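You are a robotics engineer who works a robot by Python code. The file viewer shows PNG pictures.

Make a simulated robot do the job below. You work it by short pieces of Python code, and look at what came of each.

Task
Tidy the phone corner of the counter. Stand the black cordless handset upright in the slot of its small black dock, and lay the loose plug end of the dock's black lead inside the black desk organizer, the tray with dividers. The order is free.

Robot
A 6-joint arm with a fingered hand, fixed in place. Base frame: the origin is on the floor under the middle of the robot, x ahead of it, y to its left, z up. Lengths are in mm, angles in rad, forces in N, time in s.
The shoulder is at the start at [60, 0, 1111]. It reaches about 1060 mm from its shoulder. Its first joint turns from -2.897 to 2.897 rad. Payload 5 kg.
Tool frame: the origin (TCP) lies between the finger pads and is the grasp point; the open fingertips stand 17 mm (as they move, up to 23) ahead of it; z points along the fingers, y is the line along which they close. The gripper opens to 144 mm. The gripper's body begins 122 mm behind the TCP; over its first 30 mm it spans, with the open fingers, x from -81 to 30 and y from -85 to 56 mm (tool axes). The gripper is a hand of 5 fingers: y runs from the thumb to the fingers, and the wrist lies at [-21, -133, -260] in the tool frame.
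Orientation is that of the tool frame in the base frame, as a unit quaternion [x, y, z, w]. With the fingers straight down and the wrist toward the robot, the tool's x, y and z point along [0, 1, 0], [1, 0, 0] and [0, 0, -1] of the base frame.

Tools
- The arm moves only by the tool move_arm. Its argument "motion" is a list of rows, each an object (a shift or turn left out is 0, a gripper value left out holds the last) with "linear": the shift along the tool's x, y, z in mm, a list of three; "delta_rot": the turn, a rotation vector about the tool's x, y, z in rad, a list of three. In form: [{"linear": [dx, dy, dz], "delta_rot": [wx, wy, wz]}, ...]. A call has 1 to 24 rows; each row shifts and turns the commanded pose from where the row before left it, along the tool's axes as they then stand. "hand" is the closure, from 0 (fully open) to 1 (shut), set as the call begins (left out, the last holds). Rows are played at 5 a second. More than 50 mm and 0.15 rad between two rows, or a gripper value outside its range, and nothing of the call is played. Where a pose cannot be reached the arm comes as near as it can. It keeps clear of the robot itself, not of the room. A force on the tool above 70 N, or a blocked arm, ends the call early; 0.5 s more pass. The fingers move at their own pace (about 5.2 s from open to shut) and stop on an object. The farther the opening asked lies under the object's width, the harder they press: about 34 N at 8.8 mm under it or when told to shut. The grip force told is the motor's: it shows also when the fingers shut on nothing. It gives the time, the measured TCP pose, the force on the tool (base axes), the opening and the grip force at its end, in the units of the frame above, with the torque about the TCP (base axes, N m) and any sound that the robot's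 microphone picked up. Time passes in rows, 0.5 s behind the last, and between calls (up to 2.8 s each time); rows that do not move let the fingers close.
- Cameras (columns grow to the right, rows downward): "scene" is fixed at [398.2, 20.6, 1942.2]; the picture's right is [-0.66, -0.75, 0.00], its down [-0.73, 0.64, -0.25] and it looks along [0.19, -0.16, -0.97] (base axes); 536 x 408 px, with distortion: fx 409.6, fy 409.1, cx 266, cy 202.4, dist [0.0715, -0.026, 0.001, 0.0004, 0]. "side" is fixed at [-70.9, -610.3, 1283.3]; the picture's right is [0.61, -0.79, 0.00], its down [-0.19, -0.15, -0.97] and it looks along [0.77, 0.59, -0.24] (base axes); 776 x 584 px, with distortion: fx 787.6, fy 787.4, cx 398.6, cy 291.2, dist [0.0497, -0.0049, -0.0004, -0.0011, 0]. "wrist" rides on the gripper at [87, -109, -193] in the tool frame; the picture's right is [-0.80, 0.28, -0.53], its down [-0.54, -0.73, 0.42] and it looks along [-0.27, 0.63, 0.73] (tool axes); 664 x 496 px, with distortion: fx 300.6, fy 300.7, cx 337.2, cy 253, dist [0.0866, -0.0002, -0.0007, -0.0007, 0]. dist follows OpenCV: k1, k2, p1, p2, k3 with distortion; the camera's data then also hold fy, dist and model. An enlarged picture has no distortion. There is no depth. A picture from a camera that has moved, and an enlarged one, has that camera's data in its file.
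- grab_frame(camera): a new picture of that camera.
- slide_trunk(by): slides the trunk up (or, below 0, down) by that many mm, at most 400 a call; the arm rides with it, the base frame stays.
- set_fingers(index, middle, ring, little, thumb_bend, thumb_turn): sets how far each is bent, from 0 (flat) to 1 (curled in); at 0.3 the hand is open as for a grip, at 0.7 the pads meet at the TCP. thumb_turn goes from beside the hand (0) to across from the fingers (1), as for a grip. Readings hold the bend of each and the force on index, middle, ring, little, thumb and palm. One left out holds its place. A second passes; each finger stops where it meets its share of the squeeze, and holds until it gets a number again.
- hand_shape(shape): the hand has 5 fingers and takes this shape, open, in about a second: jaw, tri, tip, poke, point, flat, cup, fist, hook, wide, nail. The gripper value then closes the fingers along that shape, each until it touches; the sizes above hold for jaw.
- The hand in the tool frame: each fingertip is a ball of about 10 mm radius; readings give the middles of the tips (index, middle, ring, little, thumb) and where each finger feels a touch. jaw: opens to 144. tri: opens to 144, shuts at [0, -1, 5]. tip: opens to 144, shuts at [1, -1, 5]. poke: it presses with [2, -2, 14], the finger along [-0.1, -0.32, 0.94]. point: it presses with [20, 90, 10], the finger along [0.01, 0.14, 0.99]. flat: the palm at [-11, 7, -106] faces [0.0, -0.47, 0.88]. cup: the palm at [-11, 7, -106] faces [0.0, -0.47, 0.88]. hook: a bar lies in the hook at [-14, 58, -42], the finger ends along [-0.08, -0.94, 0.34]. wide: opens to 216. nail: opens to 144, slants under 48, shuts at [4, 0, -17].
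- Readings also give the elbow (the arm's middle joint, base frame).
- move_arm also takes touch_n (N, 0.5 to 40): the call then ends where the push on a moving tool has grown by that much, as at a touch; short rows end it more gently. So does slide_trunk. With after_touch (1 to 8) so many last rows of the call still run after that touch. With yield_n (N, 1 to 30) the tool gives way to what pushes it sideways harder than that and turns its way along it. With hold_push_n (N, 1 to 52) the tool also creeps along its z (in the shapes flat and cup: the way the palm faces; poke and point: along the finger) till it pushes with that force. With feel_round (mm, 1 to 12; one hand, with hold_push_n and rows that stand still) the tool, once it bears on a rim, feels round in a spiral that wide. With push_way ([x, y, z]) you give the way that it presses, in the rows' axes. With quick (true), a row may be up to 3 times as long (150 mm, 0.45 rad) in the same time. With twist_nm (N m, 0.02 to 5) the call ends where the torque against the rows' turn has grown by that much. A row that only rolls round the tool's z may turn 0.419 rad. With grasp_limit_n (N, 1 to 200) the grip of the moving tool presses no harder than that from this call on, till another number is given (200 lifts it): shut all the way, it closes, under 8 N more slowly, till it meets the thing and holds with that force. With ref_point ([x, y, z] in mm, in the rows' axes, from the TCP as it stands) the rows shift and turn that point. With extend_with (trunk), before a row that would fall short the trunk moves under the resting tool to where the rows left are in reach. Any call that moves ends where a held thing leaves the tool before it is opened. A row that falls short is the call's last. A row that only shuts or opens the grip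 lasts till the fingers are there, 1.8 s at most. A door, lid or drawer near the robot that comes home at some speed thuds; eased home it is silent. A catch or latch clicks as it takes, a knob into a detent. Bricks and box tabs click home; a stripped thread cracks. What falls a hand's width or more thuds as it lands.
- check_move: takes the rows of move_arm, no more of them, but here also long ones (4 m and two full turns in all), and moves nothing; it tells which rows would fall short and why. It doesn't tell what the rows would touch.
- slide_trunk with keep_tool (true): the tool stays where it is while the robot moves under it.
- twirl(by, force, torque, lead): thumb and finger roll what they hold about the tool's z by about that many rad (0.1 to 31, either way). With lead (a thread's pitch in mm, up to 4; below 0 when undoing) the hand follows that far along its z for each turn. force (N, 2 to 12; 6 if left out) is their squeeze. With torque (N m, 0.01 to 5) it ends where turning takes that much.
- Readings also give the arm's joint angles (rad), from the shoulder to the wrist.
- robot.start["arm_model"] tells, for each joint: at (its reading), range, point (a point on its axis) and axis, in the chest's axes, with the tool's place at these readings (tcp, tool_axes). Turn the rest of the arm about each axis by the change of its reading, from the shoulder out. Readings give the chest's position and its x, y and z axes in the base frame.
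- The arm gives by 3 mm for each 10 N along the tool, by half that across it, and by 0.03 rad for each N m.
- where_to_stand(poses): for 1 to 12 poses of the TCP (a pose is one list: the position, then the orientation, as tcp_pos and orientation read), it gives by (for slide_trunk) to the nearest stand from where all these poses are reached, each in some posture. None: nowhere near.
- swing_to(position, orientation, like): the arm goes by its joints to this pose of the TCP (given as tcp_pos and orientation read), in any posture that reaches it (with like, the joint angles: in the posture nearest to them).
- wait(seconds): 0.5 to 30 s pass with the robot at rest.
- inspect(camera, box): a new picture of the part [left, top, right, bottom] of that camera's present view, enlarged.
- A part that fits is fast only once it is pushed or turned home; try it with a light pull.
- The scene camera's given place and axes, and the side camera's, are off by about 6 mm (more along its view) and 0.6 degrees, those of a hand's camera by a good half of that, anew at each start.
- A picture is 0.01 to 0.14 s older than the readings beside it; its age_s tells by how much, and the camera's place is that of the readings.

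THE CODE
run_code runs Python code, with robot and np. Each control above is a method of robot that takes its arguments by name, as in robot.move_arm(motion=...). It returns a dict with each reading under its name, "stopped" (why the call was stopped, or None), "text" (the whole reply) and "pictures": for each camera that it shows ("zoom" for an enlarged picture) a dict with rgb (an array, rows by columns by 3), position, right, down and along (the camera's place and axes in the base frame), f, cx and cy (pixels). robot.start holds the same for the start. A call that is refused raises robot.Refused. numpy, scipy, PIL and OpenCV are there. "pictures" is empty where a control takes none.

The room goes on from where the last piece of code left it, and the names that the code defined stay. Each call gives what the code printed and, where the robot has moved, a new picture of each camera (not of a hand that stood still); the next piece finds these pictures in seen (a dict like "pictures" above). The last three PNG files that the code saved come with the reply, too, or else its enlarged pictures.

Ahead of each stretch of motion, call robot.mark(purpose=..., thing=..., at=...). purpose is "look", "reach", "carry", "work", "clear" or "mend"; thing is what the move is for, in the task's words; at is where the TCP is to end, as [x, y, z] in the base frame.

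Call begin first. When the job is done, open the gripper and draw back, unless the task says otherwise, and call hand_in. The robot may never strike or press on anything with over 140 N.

Request:
begin()

```text
The code runs in /workdir/runs/start0.
time_s: 0.0
tcp_pos: [431.8, -447.4, 1187.5]
orientation: [0.708, 0.707, 0.0, 0.0]
force: [-0.5, -0.6, 0.1]
torque: [0.0, 0.03, 0.03]
gripper_width: 143.6
grip_force: 0.1
shape: jaw
bend: [0.3, 0.3, 0.3, 0.3, 0.3, 0.97]
finger forces: [0.0, 0.0, 0.1, 0.1, 0.1, 0.1]
fingertips: [[9.8, 81.2, 5.6], [-16.0, 81.9, 6.2], [-39.3, 82.3, -0.6], [-61.1, 80.4, -26.1], [-0.2, -82.5, 3.4]]
joint angles: [1.101, 0.213, 0.0, 1.45, 0.194, 1.443, -1.656]
elbow: [110.8, -102.8, 1447.6]
trunk travel left (down, up): [-520.0, 70.0]
chest position: [0.6, -1.2, 1111.6]
chest axes: [[1.0, 0.0004, -0.0004], [-0.0004, 1.0, 0.0008], [0.0004, -0.0008, 1.0]]
at 0 s; pictures: scene, wrist, side
```

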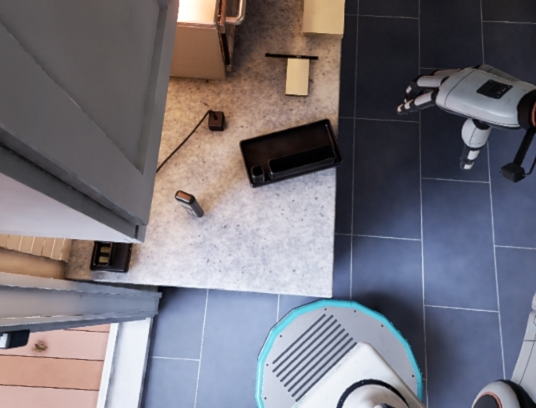

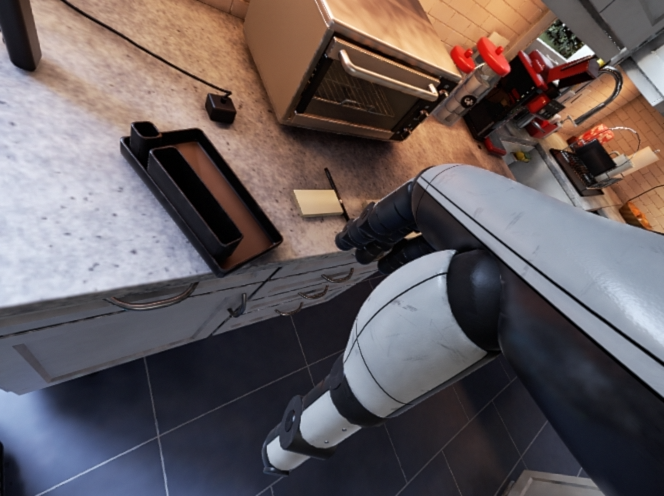

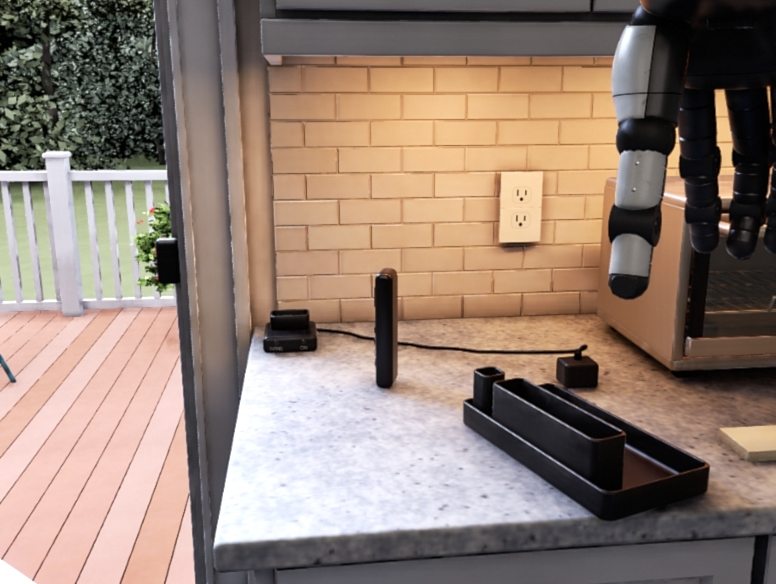

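```python
import json, cv2
from PIL import Image
print({k:v for k,v in robot.start.items() if k not in('pictures','text')})
for k,p in robot.start['pictures'].items():
    print(k,{a:b for a,b in p.items() if a!='rgb'})
Z={}
def zoom(cam,box,name=None):
    r=robot.inspect(camera=cam,box=box)
    p=r['pictures']['zoom']
    if name:
        Z[name]=p
        Image.fromarray(p['rgb']).save(name+'.png')
    print(name,p['rgb'].shape,{a:b for a,b in p.items() if a!='rgb'})
    return p
zoom('side',[245,290,345,365],'s_dock')
zoom('scene',[75,220,155,290],'c_dock')
zoom('side',[320,255,450,400],'s_hs')
```

```text
{'stopped': None, 'time_s': 0.0, 'tcp_pos': [431.8, -447.4, 1187.5], 'orientation': [0.708, 0.707, 0.0, 0.0], 'force': [-0.5, -0.6, 0.1], 'torque': [0.0, 0.03, 0.03], 'gripper_width': 143.6, 'grip_force': 0.1, 'shape': 'jaw', 'bend': [0.3, 0.3, 0.3, 0.3, 0.3, 0.97], 'finger forces': [0.0, 0.0, 0.1, 0.1, 0.1, 0.1], 'fingertips': [[9.8, 81.2, 5.6], [-16.0, 81.9, 6.2], [-39.3, 82.3, -0.6], [-61.1, 80.4, -26.1], [-0.2, -82.5, 3.4]], 'joint angles': [1.101, 0.213, 0.0, 1.45, 0.194, 1.443, -1.656], 'elbow': [110.8, -102.8, 1447.6], 'trunk travel left (down, up)': [-520.0, 70.0], 'chest position': [0.6, -1.2, 1111.6], 'chest axes': [[1.0, 0.0004, -0.0004], [-0.0004, 1.0, 0.0008], [0.0004, -0.0008, 1.0]], 'arm_model': {'at': [1.10095, 0.2131, 0.0, 1.45089, 0.19408, 1.44339, -1.65579], 'range': [[-2.86234, 2.86234], [-1.46608, 2.05949], [0.0, 0.0], [0.03491, 2.56563], [-2.86234, 2.86234], [-2.86234, 2.86234], [-3.00197, 3.00197]], 'point': [[59.6, 0.8, -171.4], [59.6, 0.9, 0.3], [69.7, -19.0, 104.0], [110.6, -99.6, 337.8], [171.4, -219.4, 364.7], [297.2, -467.1, 339.0], [339.4, -467.1, 283.1]], 'axis': [[0.0004, -0.0008, -1.0], [0.8916, 0.4528, 0.0], [0.0, 0.0, 0.0], [0.8916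, 0.4528, 0.0], [0.4508, -0.8878, -0.0921], [0.9901, -0.0731, 0.1202], [0.6021, -0.0005, -0.7984]], 'slides': [False, False, False, False, False, False, False], 'tcp': [430.6, -446.0, 78.8], 'tool_axes': [[-0.0003, 1.0, -0.0009], [1.0, 0.0003, 0.0003], [0.0003, -0.0009, -1.0]]}}
scene {'position': array([ 398.2,   20.6, 1942.2]), 'right': array([-0.6564, -0.7544,  0.    ]), 'down': array([-0.7304,  0.6355, -0.2504]), 'along': array([ 0.1889, -0.1643, -0.9682]), 'f': 409.6, 'cx': 266.0, 'cy': 202.4, 'fy': 409.1, 'dist': array([ 0.0715, -0.026 ,  0.001 ,  0.0004,  0.    ]), 'model': 'radial', 'age_s': 0.032}
wrist {'position': array([ 322.5, -360.3, 1380.4]), 'right': array([ 0.2861, -0.7954,  0.5344]), 'down': array([-0.7239, -0.5449, -0.4234]), 'along': array([ 0.6279, -0.2656, -0.7316]), 'f': 300.6, 'cx': 337.2, 'cy': 253.0, 'fy': 300.7, 'dist': array([ 0.0866, -0.0002, -0.0007, -0.0007,  0.    ]), 'model': 'radial', 'age_s': 0.023}
side {'position': array([ -70.9, -610.3, 1283.3]), 'right': array([ 0.6106, -0.7919,  0.    ]), 'down': array([-0.1913, -0.1475, -0.9704]), 'along': array([ 0.7685,  0.5926, -0.2416]), 'f': 787.6, 'cx': 398.6, 'cy': 291.2, 'fy': 787.4, 'dist': array([ 0.0497, -0.0049, -0.0004, -0.0011,  0.    ]), 'model': 'radial', 'age_s': 0.047}
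s_dock (584, 776, 3) {'position': array([ -70.9, -610.3, 1283.3]), 'right': array([ 0.6106, -0.7919,  0.    ]), 'down': array([-0.1913, -0.1475, -0.9704]), 'along': array([ 0.7685,  0.5926, -0.2416]), 'f': 6126.6, 'cx': 1192.3, 'cy': 9.4, 'age_s': 0.047}
c_dock (408, 536, 3) {'position': array([ 398.2,   20.6, 1942.2]), 'right': array([-0.6564, -0.7544,  0.    ]), 'down': array([-0.7304,  0.6355, -0.2504]), 'along': array([ 0.1889, -0.1643, -0.9682]), 'f': 2401.2, 'cx': 1143.0, 'cy': -101.2, 'age_s': 0.032}
s_hs (584, 776, 3) {'position': array([ -70.9, -610.3, 1283.3]), 'right': array([ 0.6106, -0.7919,  0.    ]), 'down': array([-0.1913, -0.1475, -0.9704]), 'along': array([ 0.7685,  0.5926, -0.2416]), 'f': 3170.6, 'cx': 442.5, 'cy': 145.6, 'age_s': 0.047}
at 0 s; pictures: s_dock.png, c_dock.png, s_hs.png
```

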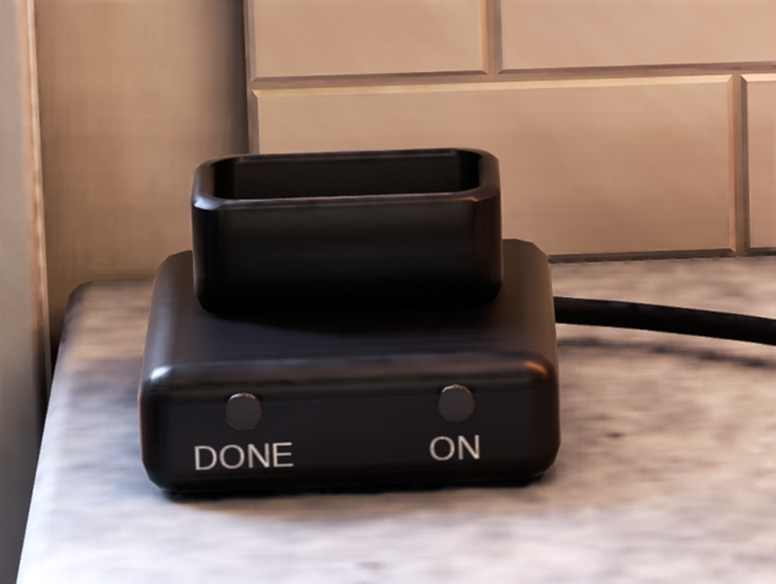

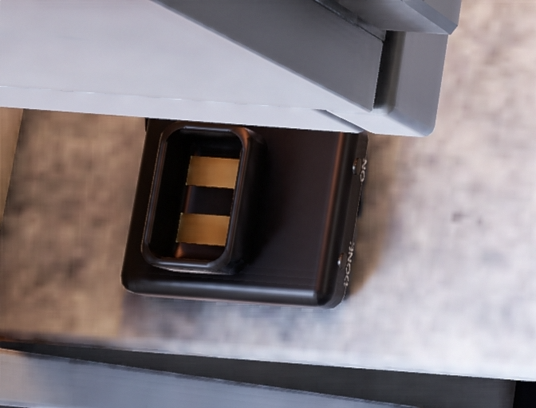

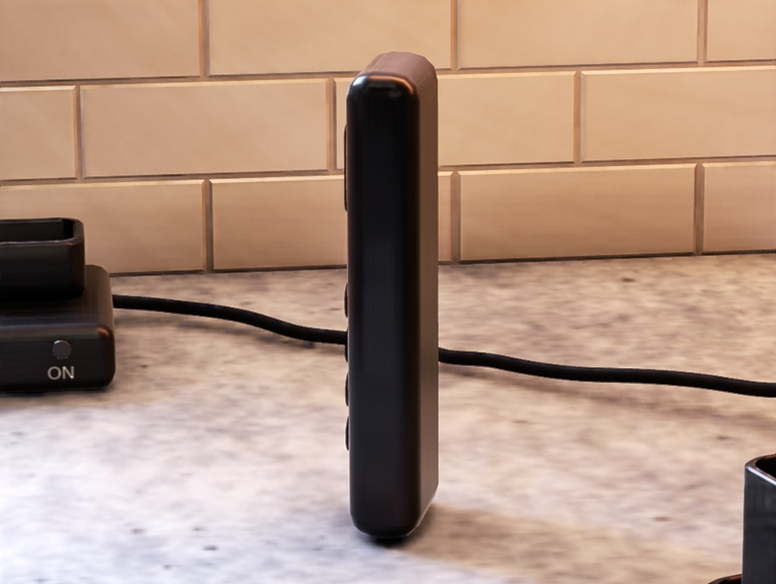

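```python
zoom('scene',[155,175,225,230],'c_hs')
zoom('scene',[180,95,250,150],'c_plug')
zoom('side',[525,325,625,400],'s_plug')
```

```text
c_hs (408, 536, 3) {'position': array([ 398.2,   20.6, 1942.2]), 'right': array([-0.6564, -0.7544,  0.    ]), 'down': array([-0.7304,  0.6355, -0.2504]), 'along': array([ 0.1889, -0.1643, -0.9682]), 'f': 3043.3, 'cx': 830.6, 'cy': 203.5, 'age_s': 0.032}
c_plug (408, 536, 3) {'position': array([ 398.2,   20.6, 1942.2]), 'right': array([-0.6564, -0.7544,  0.    ]), 'down': array([-0.7304,  0.6355, -0.2504]), 'along': array([ 0.1889, -0.1643, -0.9682]), 'f': 3052.2, 'cx': 646.8, 'cy': 798.2, 'age_s': 0.032}
s_plug (584, 776, 3) {'position': array([ -70.9, -610.3, 1283.3]), 'right': array([ 0.6106, -0.7919,  0.    ]), 'down': array([-0.1913, -0.1475, -0.9704]), 'along': array([ 0.7685,  0.5926, -0.2416]), 'f': 6133.4, 'cx': -982.1, 'cy': -262.9, 'age_s': 0.047}
at 0 s; pictures: c_hs.png, c_plug.png, s_plug.png
```

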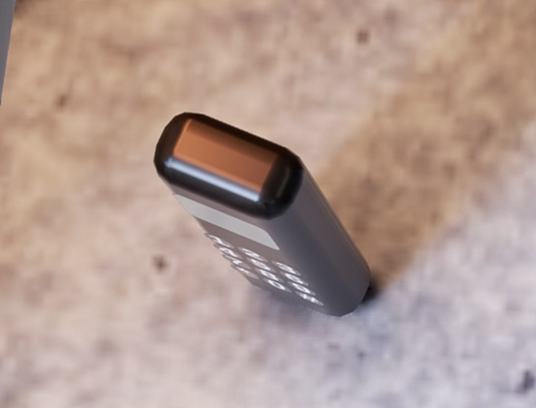

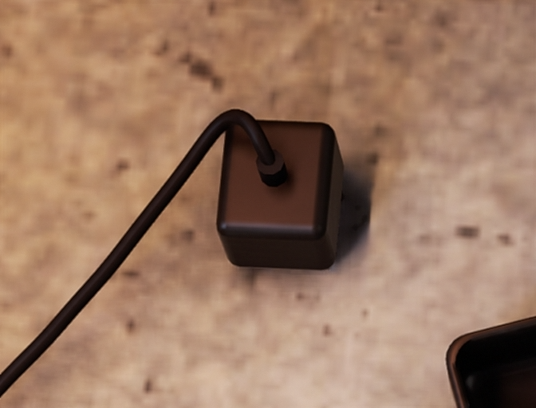

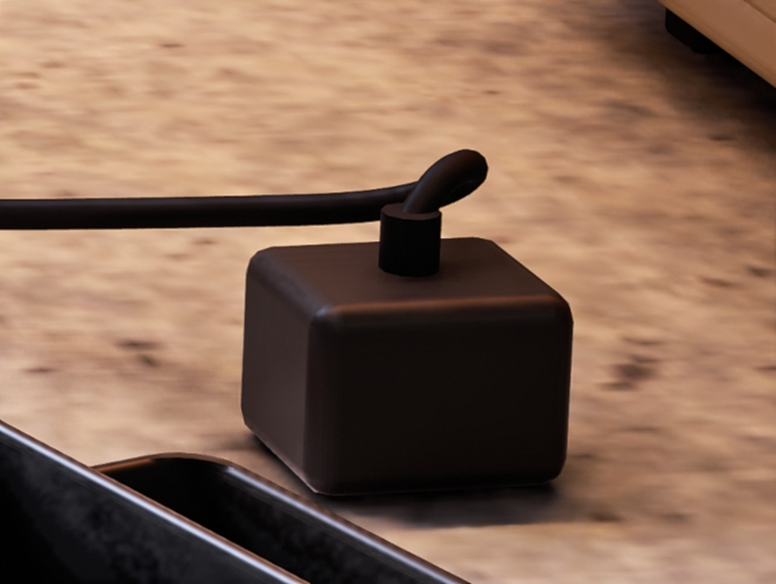

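```python
zoom('scene',[225,105,355,200],'c_org')
zoom('side',[450,340,720,530],'s_org')
zoom('wrist',[100,70,320,290],'w_org')
```

```text
c_org (408, 536, 3) {'position': array([ 398.2,   20.6, 1942.2]), 'right': array([-0.6564, -0.7544,  0.    ]), 'down': array([-0.7304,  0.6355, -0.2504]), 'along': array([ 0.1889, -0.1643, -0.9682]), 'f': 1693.3, 'cx': 169.3, 'cy': 409.9, 'age_s': 0.032}
s_org (584, 776, 3) {'position': array([ -70.9, -610.3, 1283.3]), 'right': array([ 0.6106, -0.7919,  0.    ]), 'down': array([-0.1913, -0.1475, -0.9704]), 'along': array([ 0.7685,  0.5926, -0.2416]), 'f': 2281.3, 'cx': -148.6, 'cy': -123.0, 'age_s': 0.047}
w_org (498, 664, 3) {'position': array([ 322.5, -360.3, 1380.4]), 'right': array([ 0.2861, -0.7954,  0.5344]), 'down': array([-0.7239, -0.5449, -0.4234]), 'along': array([ 0.6279, -0.2656, -0.7316]), 'f': 698.7, 'cx': 613.4, 'cy': 412.0, 'age_s': 0.023}
at 0 s; pictures: c_org.png, s_org.png, w_org.png
```

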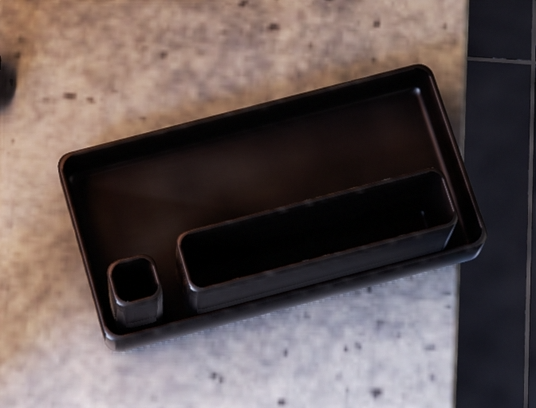

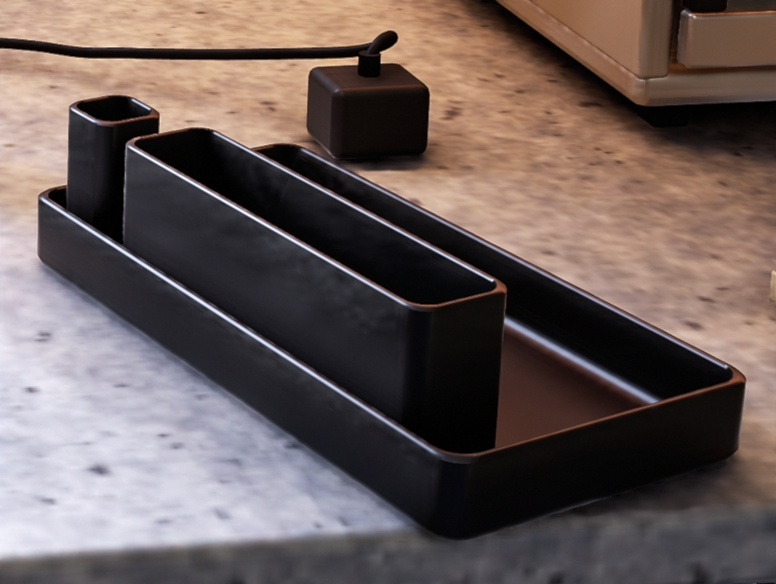

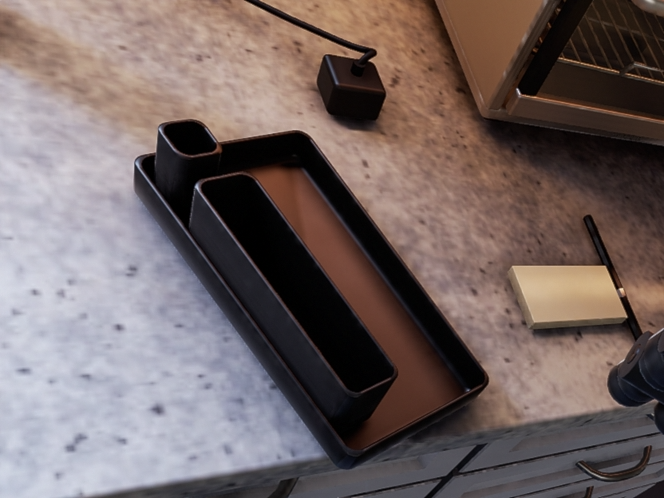

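```python
zoom('wrist',[175,70,265,140],'w_plug')
zoom('wrist',[0,0,110,85],'w_hs')
zoom('side',[150,0,500,260],'s_cab')
```

```text
w_plug (498, 664, 3) {'position': array([ 322.5, -360.3, 1380.4]), 'right': array([ 0.2861, -0.7954,  0.5344]), 'down': array([-0.7239, -0.5449, -0.4234]), 'along': array([ 0.6279, -0.2656, -0.7316]), 'f': 2214.5, 'cx': 1164.6, 'cy': 1300.4, 'age_s': 0.023}
w_hs (498, 664, 3) {'position': array([ 322.5, -360.3, 1380.4]), 'right': array([ 0.2861, -0.7954,  0.5344]), 'down': array([-0.7239, -0.5449, -0.4234]), 'along': array([ 0.6279, -0.2656, -0.7316]), 'f': 1868.5, 'cx': 1918.3, 'cy': 1435.2, 'age_s': 0.023}
s_cab (584, 776, 3) {'position': array([ -70.9, -610.3, 1283.3]), 'right': array([ 0.6106, -0.7919,  0.    ]), 'down': array([-0.1913, -0.1475, -0.9704]), 'along': array([ 0.7685,  0.5926, -0.2416]), 'f': 1754.2, 'cx': 550.2, 'cy': 648.2, 'age_s': 0.047}
at 0 s; pictures: w_plug.png, w_hs.png, s_cab.png
```

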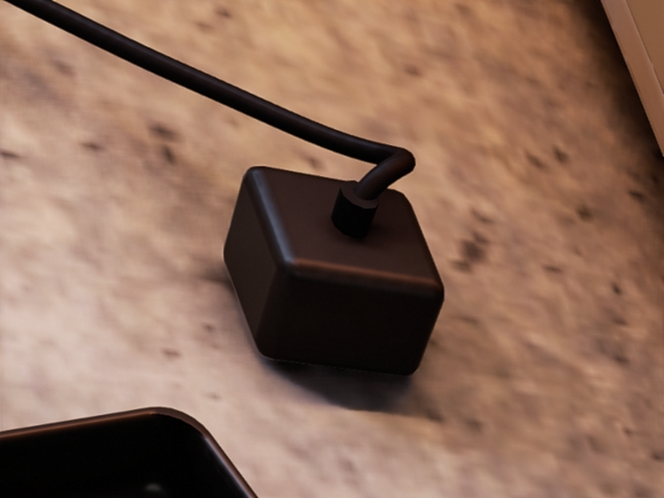

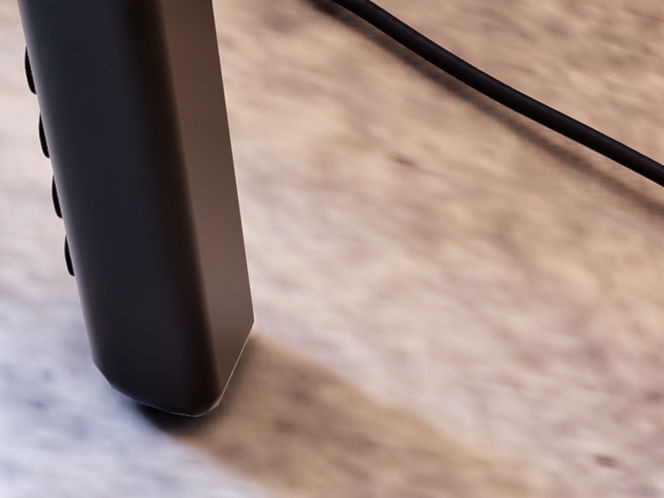

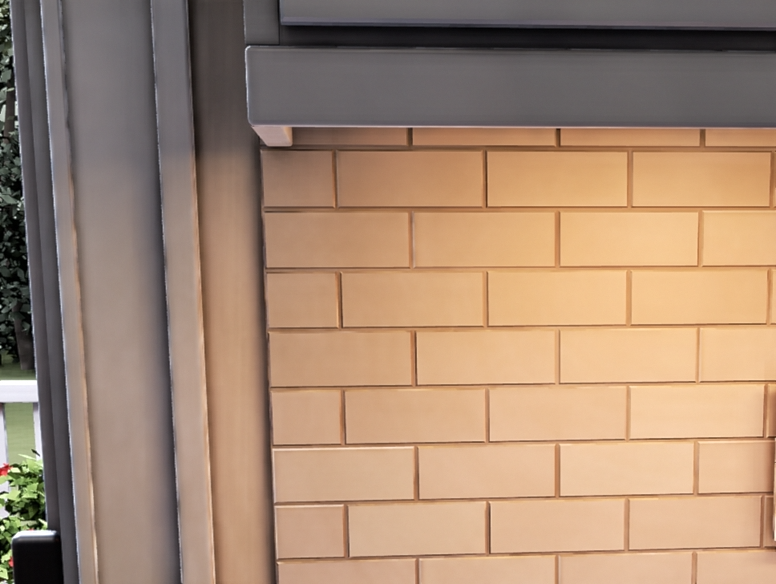

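```python
from scipy.spatial.transform import Rotation as Rot
np.set_printoptions(precision=1,suppress=True,linewidth=160)
S0=robot.start['pictures']
for k in S0: Z[k]=S0[k]
def ray(p,uv):
    if isinstance(p,str): p=Z[p]
    u,v=uv
    if 'dist' in p and p['dist'] is not None:
        K=np.array([[p['f'],0,p['cx']],[0,p.get('fy',p['f']),p['cy']],[0,0,1]])
        x,y=cv2.undistortPointsIter(np.array([[[u,v]]],float),K,np.array(p['dist']),None,None,(3,100,1e-9))[0,0]
    else:
        x,y=(u-p['cx'])/p['f'],(v-p['cy'])/p['f']
    d=np.array(p['along'])+x*np.array(p['right'])+y*np.array(p['down'])
    return np.array(p['position'],float),d/np.linalg.norm(d)
def proj(p,X):
    if isinstance(p,str): p=Z[p]
    X=np.atleast_2d(X)-np.array(p['position'])
    c=np.stack([X@np.array(p['right']),X@np.array(p['down']),X@np.array(p['along'])],1)
    x=c[:,0]/c[:,2];y=c[:,1]/c[:,2]
    if 'dist' in p and p['dist'] is not None:
        k1,k2,p1,p2,k3=p['dist'];r2=x*x+y*y
        s=1+k1*r2+k2*r2*r2+k3*r2**3
        x,y=x*s+2*p1*x*y+p2*(r2+2*x*x),y*s+p1*(r2+2*y*y)+2*p2*x*y
    return np.stack([p['f']*x+p['cx'],p.get('fy',p['f'])*y+p['cy']],1)
def onz(p,uv,z):
    o,d=ray(p,uv);return o+d*(z-o[2])/d[2]
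def tri(*obs):
    A=np.zeros((3,3));b=np.zeros(3);rs=[]
    for p,uv in obs:
        o,d=ray(p,uv);M=np.eye(3)-np.outer(d,d);A+=M;b+=M@o;rs.append((o,M))
    X=np.linalg.solve(A,b)
    return X,np.array([np.linalg.norm(M@(X-o)) for o,M in rs])
print('plug boot top',tri(('c_plug',(271,163)),('s_plug',(411,210)),('w_plug',(358,196))))
print('org far corner (near plug)',tri(('c_org',(62,157)),('s_org',(285,145)),('w_org',(303,132))))
print('org corner 2',tri(('c_org',(427,67)),('s_org',(742,375)),('w_org',(487,381))))
print('org corner 3',tri(('c_org',(483,243)),('s_org',(458,459)),('w_org',(350,455))))
print('org corner 4',tri(('c_org',(108,339)),('s_org',(40,195)),('w_org',(136,159))))
print('small cup top',tri(('c_org',(133,280)),('s_org',(113,109)),('w_org',(189,138))))
print('hs top',tri(('c_hs',(228,157)),('s_hs',(393,65))))
print('dock rim centre',tri(('c_dock',(196,198)),('s_dock',(346,175))))
print('counter corner',tri(('scene',(332,297)),('side',(214,545))))
print('cab corner',tri(('c_dock',(435,135)),('s_cab',(247,122))), tri(('c_dock',(435,135)),('s_cab',(247,46))))
```

```text
plug boot top (array([ 848.1, -193.2,  958.5]), array([5.2, 3.7, 8.3]))
org far corner (near plug) (array([ 758.5, -200.1,  943.3]), array([7. , 2.7, 7.9]))
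org corner 2 (array([ 654.8, -419.2,  942.2]), array([4.4, 2.1, 6.4]))
org corner 3 (array([ 544.4, -365.9,  940.8]), array([3. , 3.9, 6.9]))
org corner 4 (array([ 648.9, -146.4,  942.1]), array([4.9, 3.6, 7.8]))
small cup top (array([ 656.8, -174.3,  982.1]), array([5.2, 3.5, 8. ]))
hs top (array([ 696.8,   -0.6, 1066. ]), array([1.7, 1.7]))
dock rim centre (array([747.8, 229.8, 960.8]), array([1., 1.]))
counter corner (array([ 312.4, -118.4,  910.3]), array([1.6, 1.6]))
cab corner (array([ 588.9,   96.2, 1328.8]), array([1.5, 1.5])) (array([ 580.2,   89.5, 1365. ]), array([1.9, 1.9]))
at 0 s; pictures: none, as the robot has not moved
```

```python
def pose(r): return np.array(r['tcp_pos'],float),Rot.from_quat(r['orientation']).as_matrix()
P0,R0=pose(robot.start)
tips0=P0+np.array(robot.start['fingertips'])@R0.T
print(tips0)
def draw(name,pts=(),circ=(),lines=(),out=None,gamma=1.0,scale=1,cam=None):
    p=Z[name] if isinstance(name,str) else name
    im=(255*(p['rgb']/255.)**gamma).astype(np.uint8)
    if cam is not None: p=cam
    im=cv2.resize(im,None,fx=scale,fy=scale,interpolation=cv2.INTER_CUBIC)
    f=lambda X:(proj(p,X)+0.5)*scale-0.5
    I=lambda q:tuple(int(round(a*16)) for a in q)
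    for X in pts: cv2.circle(im,I(f(X)[0]),32,(255,0,0),-1,cv2.LINE_AA,4)
    for X,r in circ:
        d=(X-p['position'])@p['along']
        cv2.circle(im,I(f(X)[0]),int(16*scale*r*p['f']/d),(0,255,0),1,cv2.LINE_AA,4)
    for L in lines:
        q=f(np.array(L))
        for a,b in zip(q[:-1],q[1:]): cv2.line(im,I(a),I(b),(0,255,255),1,cv2.LINE_AA,4)
    if out: Image.fromarray(im).save(out)
    return im
def zq(cam,box,name):
    Z[name]=robot.inspect(camera=cam,box=[int(b) for b in box])['pictures']['zoom'];Z[name]['cam']=cam;return Z[name]
zq('scene',[385,60,515,180],'c_hand0');zq('side',[590,170,776,310],'s_hand0');zq('wrist',[320,180,450,290],'w_hand0')
for n in ['c_hand0','s_hand0','w_hand0']:
    draw(n,circ=[(t,10) for t in tips0],out=n+'.png',gamma=0.6,scale=1.5 if n[0]=='c' else 1)
```

```text
[[ 513.  -437.7 1181.9]
 [ 513.7 -463.5 1181.3]
 [ 514.  -486.8 1188.1]
 [ 512.1 -508.6 1213.6]
 [ 349.3 -447.5 1184.1]]
at 0 s; pictures: c_hand0.png, s_hand0.png, w_hand0.png
```

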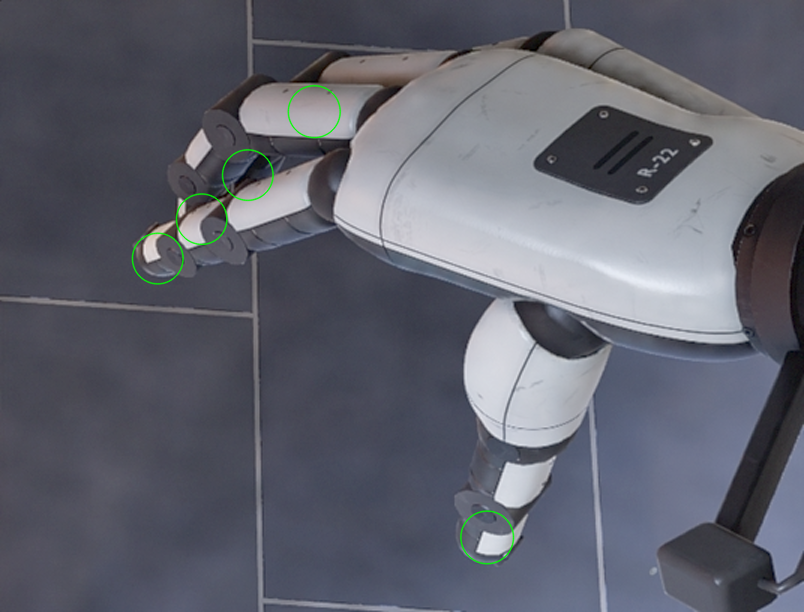

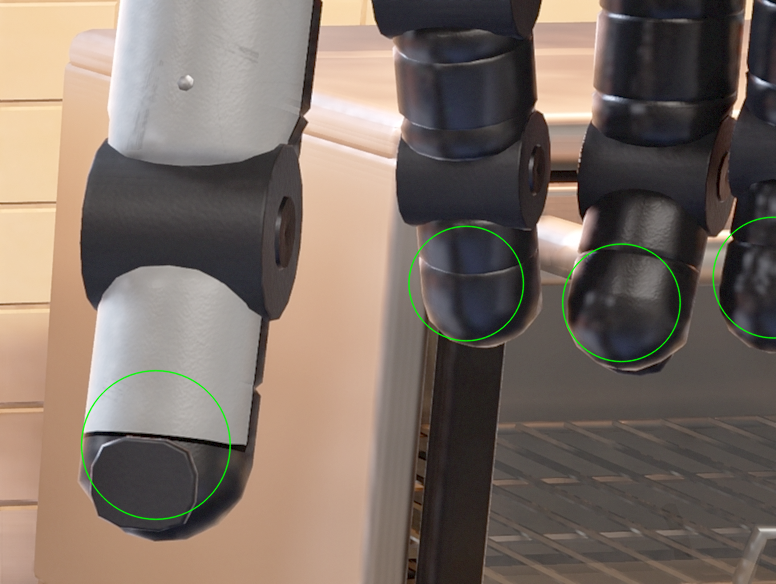

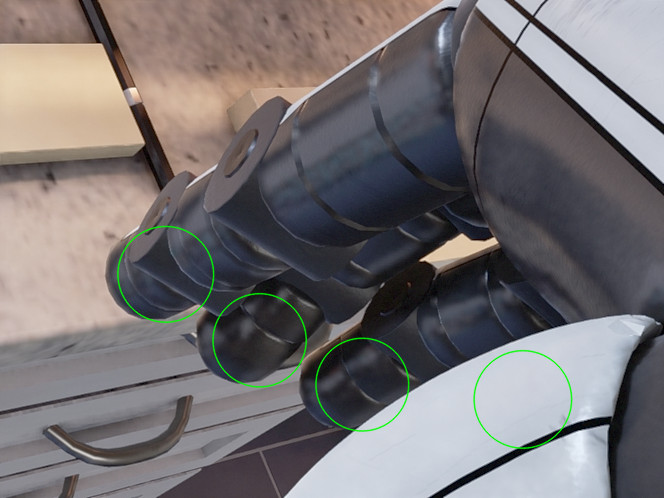

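```python
zoom('side',[295,280,455,400],'s_lead1')
zoom('scene',[130,85,250,185],'c_lead')
zoom('wrist',[40,0,260,140],'w_lead')
```

```text
s_lead1 (584, 776, 3) {'position': array([ -70.9, -610.3, 1283.3]), 'right': array([ 0.6, -0.8,  0. ]), 'down': array([-0.2, -0.1, -1. ]), 'along': array([ 0.8,  0.6, -0.2]), 'f': 3822.8, 'cx': 502.0, 'cy': 55.0, 'age_s': 0.047}
c_lead (408, 536, 3) {'position': array([ 398.2,   20.6, 1942.2]), 'right': array([-0.7, -0.8,  0. ]), 'down': array([-0.7,  0.6, -0.3]), 'along': array([ 0.2, -0.2, -1. ]), 'f': 1679.1, 'cx': 577.2, 'cy': 479.3, 'age_s': 0.032}
w_lead (498, 664, 3) {'position': array([ 322.5, -360.3, 1380.4]), 'right': array([ 0.3, -0.8,  0.5]), 'down': array([-0.7, -0.5, -0.4]), 'along': array([ 0.6, -0.3, -0.7]), 'f': 991.4, 'cx': 903.6, 'cy': 790.3, 'age_s': 0.023}
at 0 s; pictures: s_lead1.png, c_lead.png, w_lead.png
```

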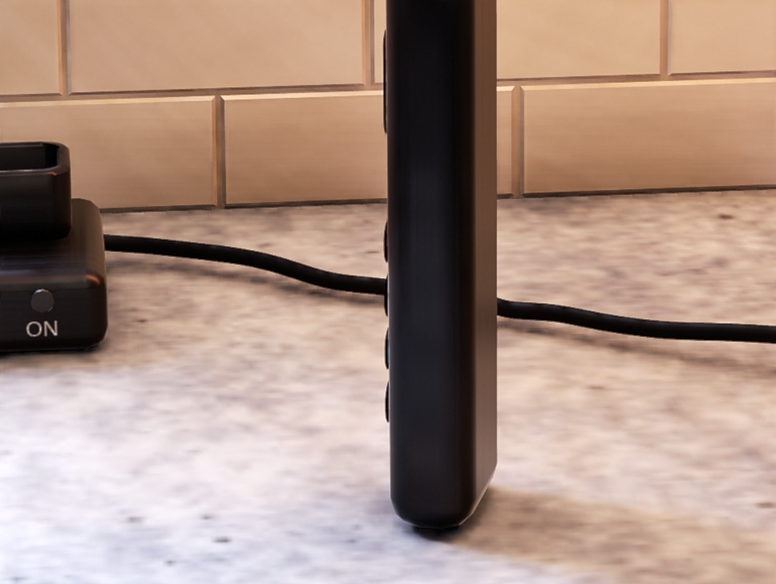

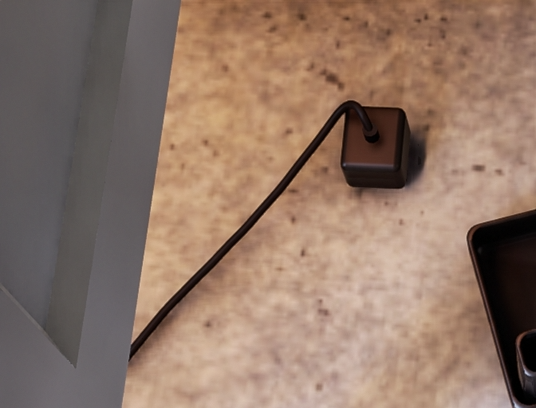

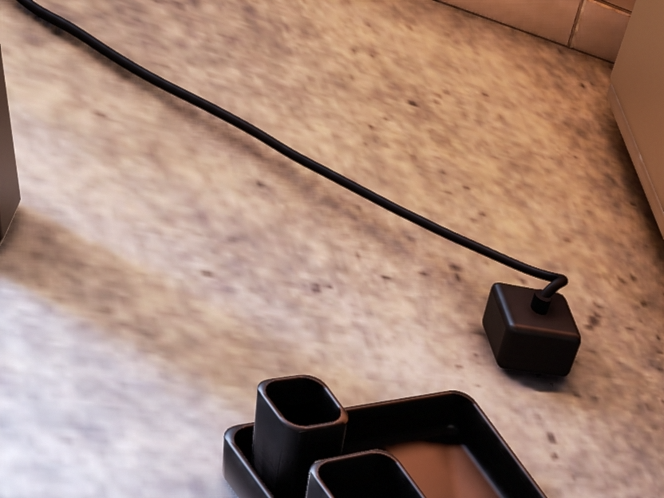

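```python
np.set_printoptions(precision=2,suppress=True,linewidth=160)
def tiles(cam,box,w,h,pre):
    out=[]
    xs=np.linspace(box[0],box[2]-w,max(1,int(np.ceil((box[2]-box[0]-w)/(0.85*w)))+1))
    ys=np.linspace(box[1],box[3]-h,max(1,int(np.ceil((box[3]-box[1]-h)/(0.85*h)))+1))
    for x in xs:
        for y in ys:
            out.append(robot.inspect(camera=cam,box=[int(x),int(y),int(x+w),int(y+h)])['pictures']['zoom'])
    return out
T={}
T['scene']=tiles('scene',[60,20,350,305],130,99,'c')
T['side']=tiles('side',[210,300,776,560],190,143,'s')
T['w0']=tiles('wrist',[0,0,400,320],150,112,'w')
print({k:len(v) for k,v in T.items()})
X0,X1,Y0,Y1=300,1100,-600,330
def ortho(ts,z=912,res=1.0):
    xs=np.arange(X0,X1,res);ys=np.arange(Y0,Y1,res)
    G=np.stack(list(np.meshgrid(xs,ys))+[np.full((len(ys),len(xs)),z)],-1).reshape(-1,3)
    acc=np.zeros((len(ys),len(xs),3));W=np.zeros((len(ys),len(xs)))
    for p in ts:
        q=proj(p,G).reshape(len(ys),len(xs),2).astype(np.float32)
        h,w=p['rgb'].shape[:2]
        wt=np.clip(np.minimum(np.minimum(q[...,0],w-1-q[...,0]),np.minimum(q[...,1],h-1-q[...,1])),0,None)
        wt*=(((G-p['position'])@p['along'])>0).reshape(wt.shape)
        acc+=cv2.remap(p['rgb'],q[...,0],q[...,1],cv2.INTER_LINEAR)*wt[...,None];W+=wt
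    return (acc/np.maximum(W,1e-6)[...,None]).astype(np.uint8)
O={k:ortho(v) for k,v in T.items()}
for k in O: Image.fromarray(O[k][::-1]).save('o_'+k+'.png')
```

```text
{'scene': 12, 'side': 8, 'w0': 12}
at 0 s; pictures: o_scene.png, o_side.png, o_w0.png
```

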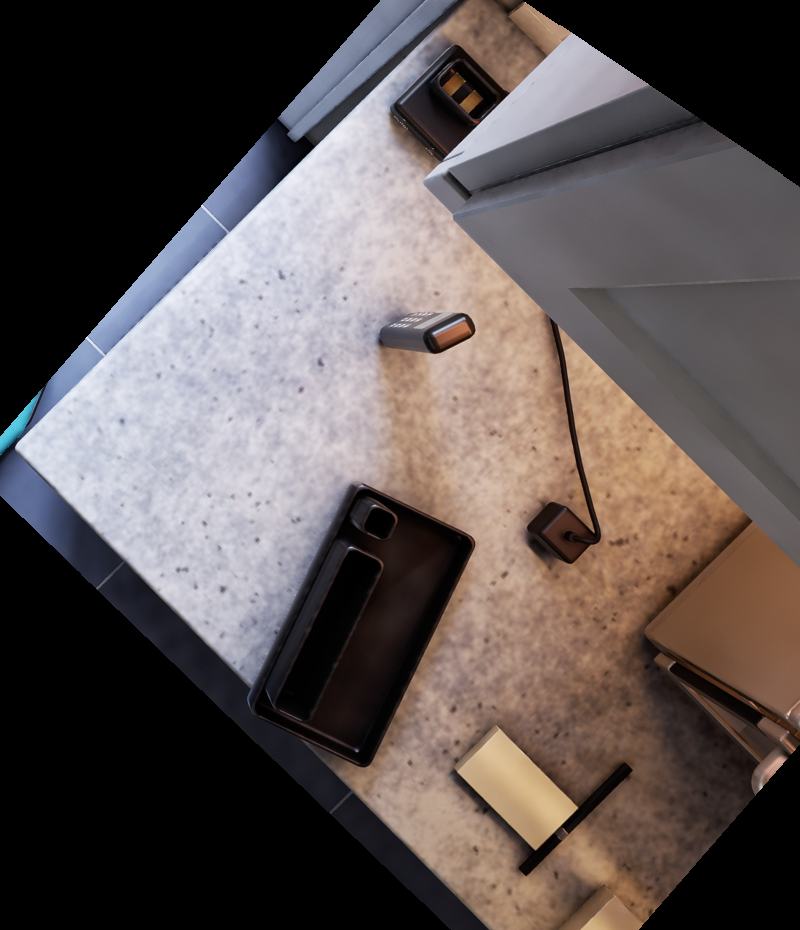

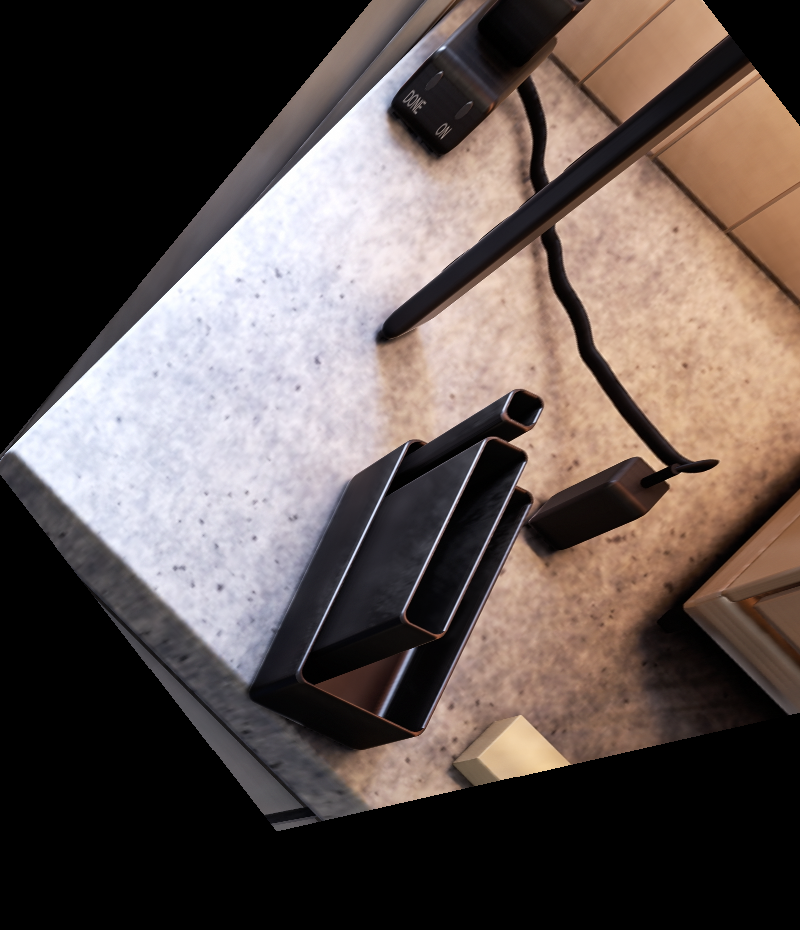

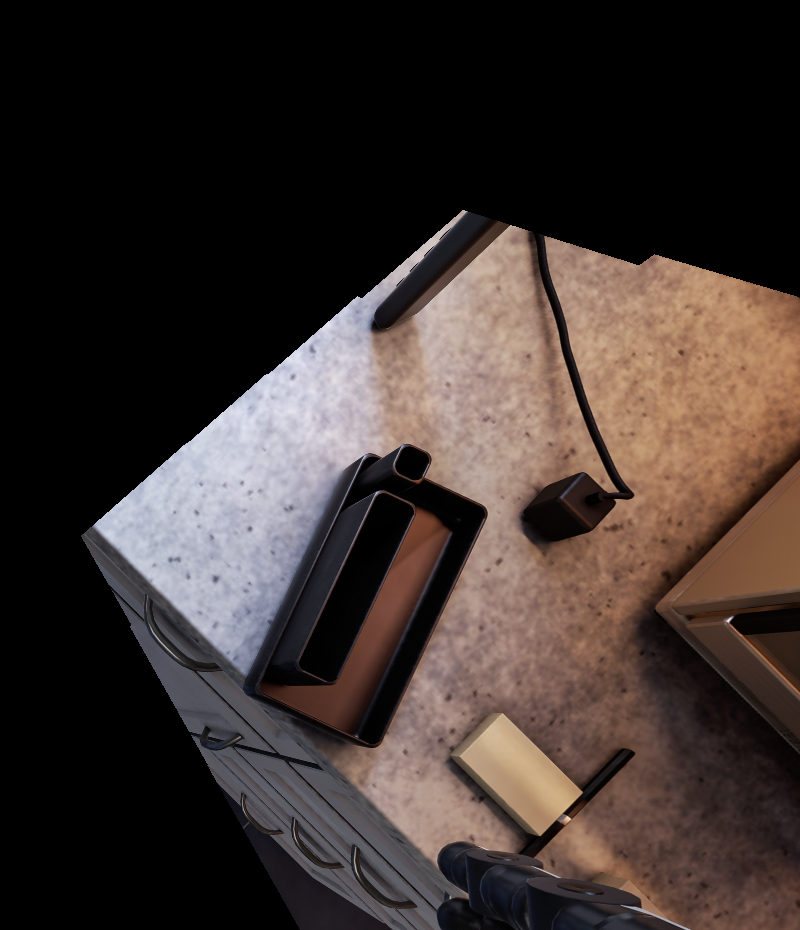

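```python
from scipy.optimize import least_squares
def hp(im):
    g=np.log(im.astype(np.float32).mean(2)+10)
    return cv2.GaussianBlur(g,(0,0),1.3)-cv2.GaussianBlur(g,(0,0),6)
def match(a,b,half=20,sr=22,step=22,thr=0.72):
    A,B=hp(O[a]),hp(O[b]);out=[]
    ga,gb=O[a].mean(2),O[b].mean(2)
    for y in range(half+sr,A.shape[0]-half-sr,step):
        for x in range(half+sr,A.shape[1]-half-sr,step):
            t=A[y-half:y+half+1,x-half:x+half+1]
            if ga[y-half:y+half+1,x-half:x+half+1].min()<45 or t.std()>0.06 or t.std()<0.008: continue
            r=cv2.matchTemplate(B[y-half-sr:y+half+sr+1,x-half-sr:x+half+sr+1],t,cv2.TM_CCOEFF_NORMED)
            _,m,_,(i,j)=cv2.minMaxLoc(r)
            if m<thr or not(0<i<2*sr and 0<j<2*sr): continue
            hxx=r[j,i-1]-2*m+r[j,i+1];hyy=r[j-1,i]-2*m+r[j+1,i];hxy=(r[j+1,i+1]+r[j-1,i-1]-r[j+1,i-1]-r[j-1,i+1])/4
            H=np.array([[hxx,hxy],[hxy,hyy]]);ev=np.linalg.eigvalsh(-H)
            if ev[0]<0.25*ev[1]: continue
            d=-np.linalg.solve(H,[(r[j,i+1]-r[j,i-1])/2,(r[j+1,i]-r[j-1,i])/2])
            xb,yb=x+i-sr,y+j-sr
            if gb[yb-half:yb+half+1,xb-half:xb+half+1].min()<35: continue
            out.append((X0+x,Y0+y,X0+xb+d[0],Y0+yb+d[1]))
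    return np.array(out)
def CR(p):
    M=np.stack([p['right'],p['down'],p['along']],1);U,_,V=np.linalg.svd(M);return U@V
def corr(p,c):
    M=CR(p);q=dict(p);q['position']=p['position']+M@c[:3];M2=M@Rot.from_rotvec(np.radians(c[3:])).as_matrix()
    q['right'],q['down'],q['along']=M2.T;return q
VC={'scene':'scene','side':'side','w0':'wrist'}
def camdir(p,X):
    d=(np.atleast_2d(X)-p['position'])@CR(p);return d/np.linalg.norm(d,axis=1)[:,None]
TIES=[]
def addties(a,b):
    m=match(a,b);print(a,b,len(m), np.median(m[:,2:]-m[:,:2],0) if len(m) else '')
    if len(m)<3: return
    z=np.full((len(m),1),912.)
    TIES.append((a,b,camdir(T[a][0],np.hstack([m[:,:2],z])),camdir(T[b][0],np.hstack([m[:,2:],z]))))
addties('scene','side');addties('scene','w0');addties('side','w0')
# fingertip observations: (picture, pixel, tip position, finger direction)
fd=R0@np.array([0,0.15,1.])
TIPOBS=[('s_hand0',(481,288),tips0[0],fd),('s_hand0',(629,308),tips0[1],fd),('s_hand0',(166,457),tips0[4],R0@np.array([0,-0.5,0.85])),
        ('c_hand0',(156/1.5,252/1.5),tips0[0],fd),('c_hand0',(487/1.5,534/1.5),tips0[4],R0@np.array([0,-0.5,0.85])),
        ('w_hand0',(155,272),tips0[0],fd),('w_hand0',(247,334),tips0[1],fd),('w_hand0',(349,381),tips0[2],fd)]
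ZOBS=[]
def unpack(x): return {'scene':x[0:6],'side':x[6:12],'wrist':x[12:18]},x[18],x[19]
def ba():
    wv=[k for k in VC if VC[k]=='wrist']
    def res(x,v=False):
        C,z,e=unpack(x);r=[]
        E={k:x[20+6*i:26+6*i] for i,k in enumerate(wv)}
        for k in C:
            s=0.6 if k=='wrist' else 1
            r.append(C[k]/(s*np.array([4,4,7,.4,.4,.4])))
        for k in E: r.append(E[k]/np.array([.7,.7,.7,.12,.12,.12]))
        r.append([(e-1.5)/2])
        for a,b,da,db in TIES:
            Q=[]
            for k,d in((a,da),(b,db)):
                p=corr(T[k][0],C[VC[k]]+E.get(k,0));D=d@CR(p).T
                Q.append(p['position']+D*((z-p['position'][2])/D[:,2])[:,None])
            dd=(Q[0]-Q[1])[:,:2]
            if v: print(a,b,'median err',np.median(np.linalg.norm(dd,axis=1)))
            r.append(dd.ravel()/0.7)
        for n,uv,X,f in TIPOBS:
            p=corr(Z[n],C[Z[n]['cam']]);Y=X+e*f
            dd=(proj(p,Y)[0]-uv)*((Y-p['position'])@p['along'])/p['f']
            if v: print(n,dd)
            r.append(dd/1.2)
        for zz,s in ZOBS: r.append([(z-zz)/s])
        return np.concatenate(r)
    x0=np.zeros(20+6*len(wv));x0[18]=912
    s=least_squares(res,x0,loss='soft_l1',f_scale=2);res(s.x,True)
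    sd=np.sqrt(np.diag(np.linalg.inv(s.jac.T@s.jac)))
    global CAL,ZC,EV
    CAL,ZC,e=unpack(s.x);EV={k:s.x[20+6*i:26+6*i] for i,k in enumerate(wv)};print(CAL,ZC,e,EV);print('sd',sd[:20])
ba()
```

```text
scene side 218 [-3.02  1.86]
scene w0 146 [-6.7  13.08]
side w0 138 [-4.09 10.66]
scene side median err 0.10161470413520468
scene w0 median err 0.09909942526566895
side w0 median err 0.0995917342940286
s_hand0 [-0.84  0.72]
s_hand0 [0.49 0.62]
s_hand0 [-0.55  0.02]
c_hand0 [ 0.96 -0.8 ]
c_hand0 [ 0.2  -1.04]
w_hand0 [-0.91 -0.79]
w_hand0 [-0.06  0.28]
w_hand0 [ 0.53 -0.17]
{'scene': array([-1.13,  1.54, -0.34, -0.22,  0.06, -0.24]), 'side': array([ 0.58, -0.77,  0.74, -0.03, -0.19,  0.01]), 'wrist': array([ 1.77,  1.17,  6.8 , -0.03,  0.15,  0.16])} 912.4114738972316 1.3576036809037917 {'w0': array([ 0.28,  0.32,  0.18, -0.04,  0.06,  0.04])}
sd [2.3  1.95 4.15 0.08 0.1  0.16 1.75 1.49 2.83 0.02 0.16 0.04 1.   0.91 1.49 0.12 0.12 0.15 2.43 1.44]
at 0 s; pictures: none, as the robot has not moved
```

```python
def C_(n):
    p=Z[n];cam=p.get('cam') or (n if n in CAL else {'c':'scene','s':'side','w':'wrist'}[n[0]])
    return corr(p,CAL[cam]+(EV.get(p.get('view','w0'),0) if cam=='wrist' else 0))
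def tr(*obs): return tri(*[(C_(n),uv) for n,uv in obs])
def oz(n,uv,z): return onz(C_(n),uv,z)
print('plug boot top',tr(('c_plug',(271,163)),('s_plug',(411,210)),('w_plug',(358,196))))
print('org far corner (near plug)',tr(('c_org',(62,157)),('s_org',(285,145)),('w_org',(303,132))))
print('org corner 2',tr(('c_org',(427,67)),('s_org',(742,375)),('w_org',(487,381))))
print('org corner 3',tr(('c_org',(483,243)),('s_org',(458,459)),('w_org',(350,455))))
print('org corner 4',tr(('c_org',(108,339)),('s_org',(40,195)),('w_org',(136,159))))
print('small cup top',tr(('c_org',(133,280)),('s_org',(113,109)),('w_org',(189,138))))
print('long box c',tr(('c_org',(181,235)),('s_org',(205,128)),('w_org',(247,173))),tr(('c_org',(438,171)),('s_org',(505,287)),('w_org',(396,375))))
print('hs top',tr(('c_hs',(228,157)),('s_hs',(393,65))))
print('dock rim centre',tr(('c_dock',(196,198)),('s_dock',(346,175))))
print('counter corner',tr(('scene',(332,297)),('side',(214,545))))
print('cab corner',tr(('c_dock',(435,135)),('s_cab',(247,122))), tr(('c_dock',(435,135)),('s_cab',(247,46))))
print('lead apex',tr(('c_plug',(236,117)),('s_plug',(472,165)),('w_plug',(403,160))))
def az(a): a=np.radians(a);return np.array([np.cos(a),np.sin(a),0])
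UP=np.array([0,0,1.])
def boxl(c,yaw,L,W,z0,z1):
    a,b=az(yaw),az(yaw+90);c=np.array([c[0],c[1],0.])
    q=[c+s*a*L/2+t*b*W/2 for s,t in[(1,1),(1,-1),(-1,-1),(-1,1),(1,1)]]
    return [[p+UP*z0 for p in q],[p+UP*z1 for p in q]]+[[p+UP*z0,p+UP*z1] for p in q[:4]]
for uv in [(225,120),(335,122),(326,238),(215,234)]: print(oz('c_plug',uv,945))
for uv in [(188,119),(279,154),(262,192),(172,156)]: print(oz('c_hs',uv,1066))
for uv in [(157,123),(251,126),(232,276),(138,268),(122,292),(330,308),(352,135)]: print(oz('c_dock',uv,961 if uv[0] in(157,251,232,138) else 938))
zq('scene',[88,235,136,276],'c_dock2');zq('side',[258,303,324,357],'s_dock2')
draw('c_dock2',out='a.png',gamma=0.5,scale=1.6);draw('s_dock2',out='b.png',gamma=0.5);
```

```text
plug boot top (array([ 847.2 , -193.77,  957.05]), array([0.33, 0.36, 0.14]))
org far corner (near plug) (array([ 757.65, -200.66,  942.08]), array([1.56, 1.62, 0.07]))
org corner 2 (array([ 652.91, -419.09,  942.94]), array([0.01, 0.37, 0.38]))
org corner 3 (array([ 543.42, -366.15,  941.17]), array([1.5 , 2.18, 0.7 ]))
org corner 4 (array([ 648.75, -146.93,  940.46]), array([0.54, 0.28, 0.26]))
small cup top (array([ 656.46, -174.91,  980.6 ]), array([0.14, 0.29, 0.38]))
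long box c (array([ 658.58, -214.07,  981.6 ]), array([1.03, 0.61, 1.44])) (array([ 588.56, -361.26,  980.72]), array([0.65, 0.88, 0.55]))
hs top (array([ 693.54,    2.16, 1065.95]), array([0.12, 0.12]))
dock rim centre (array([743.24, 232.47, 961.14]), array([0.76, 0.76]))
counter corner (array([ 309.57, -116.75,  911.3 ]), array([0.08, 0.08]))
cab corner (array([ 586.34,   98.46, 1328.73]), array([0.34, 0.34])) (array([ 577.75,   91.75, 1364.95]), array([3.02, 3.02]))
lead apex (array([ 867.65, -194.99,  959.84]), array([0.36, 0.52, 0.27]))
[ 876.25 -194.21  945.  ]
[ 850.   -223.47  945.  ]
[ 817.39 -192.61  945.  ]
[ 844.2  -163.85  945.  ]
[ 710.71    3.87 1066.  ]
[ 684.41  -10.01 1066.  ]
[ 678.51    1.07 1066.  ]
[ 704.75   14.52 1066.  ]
[778.5  227.23 961.  ]
[752.23 198.69 961.  ]
[707.25 240.29 961.  ]
[734.76 267.24 961.  ]
[738.85 283.66 938.  ]
[677.32 222.4  938.  ]
[729.69 172.9  938.  ]
at 0 s; pictures: a.png, b.png
```

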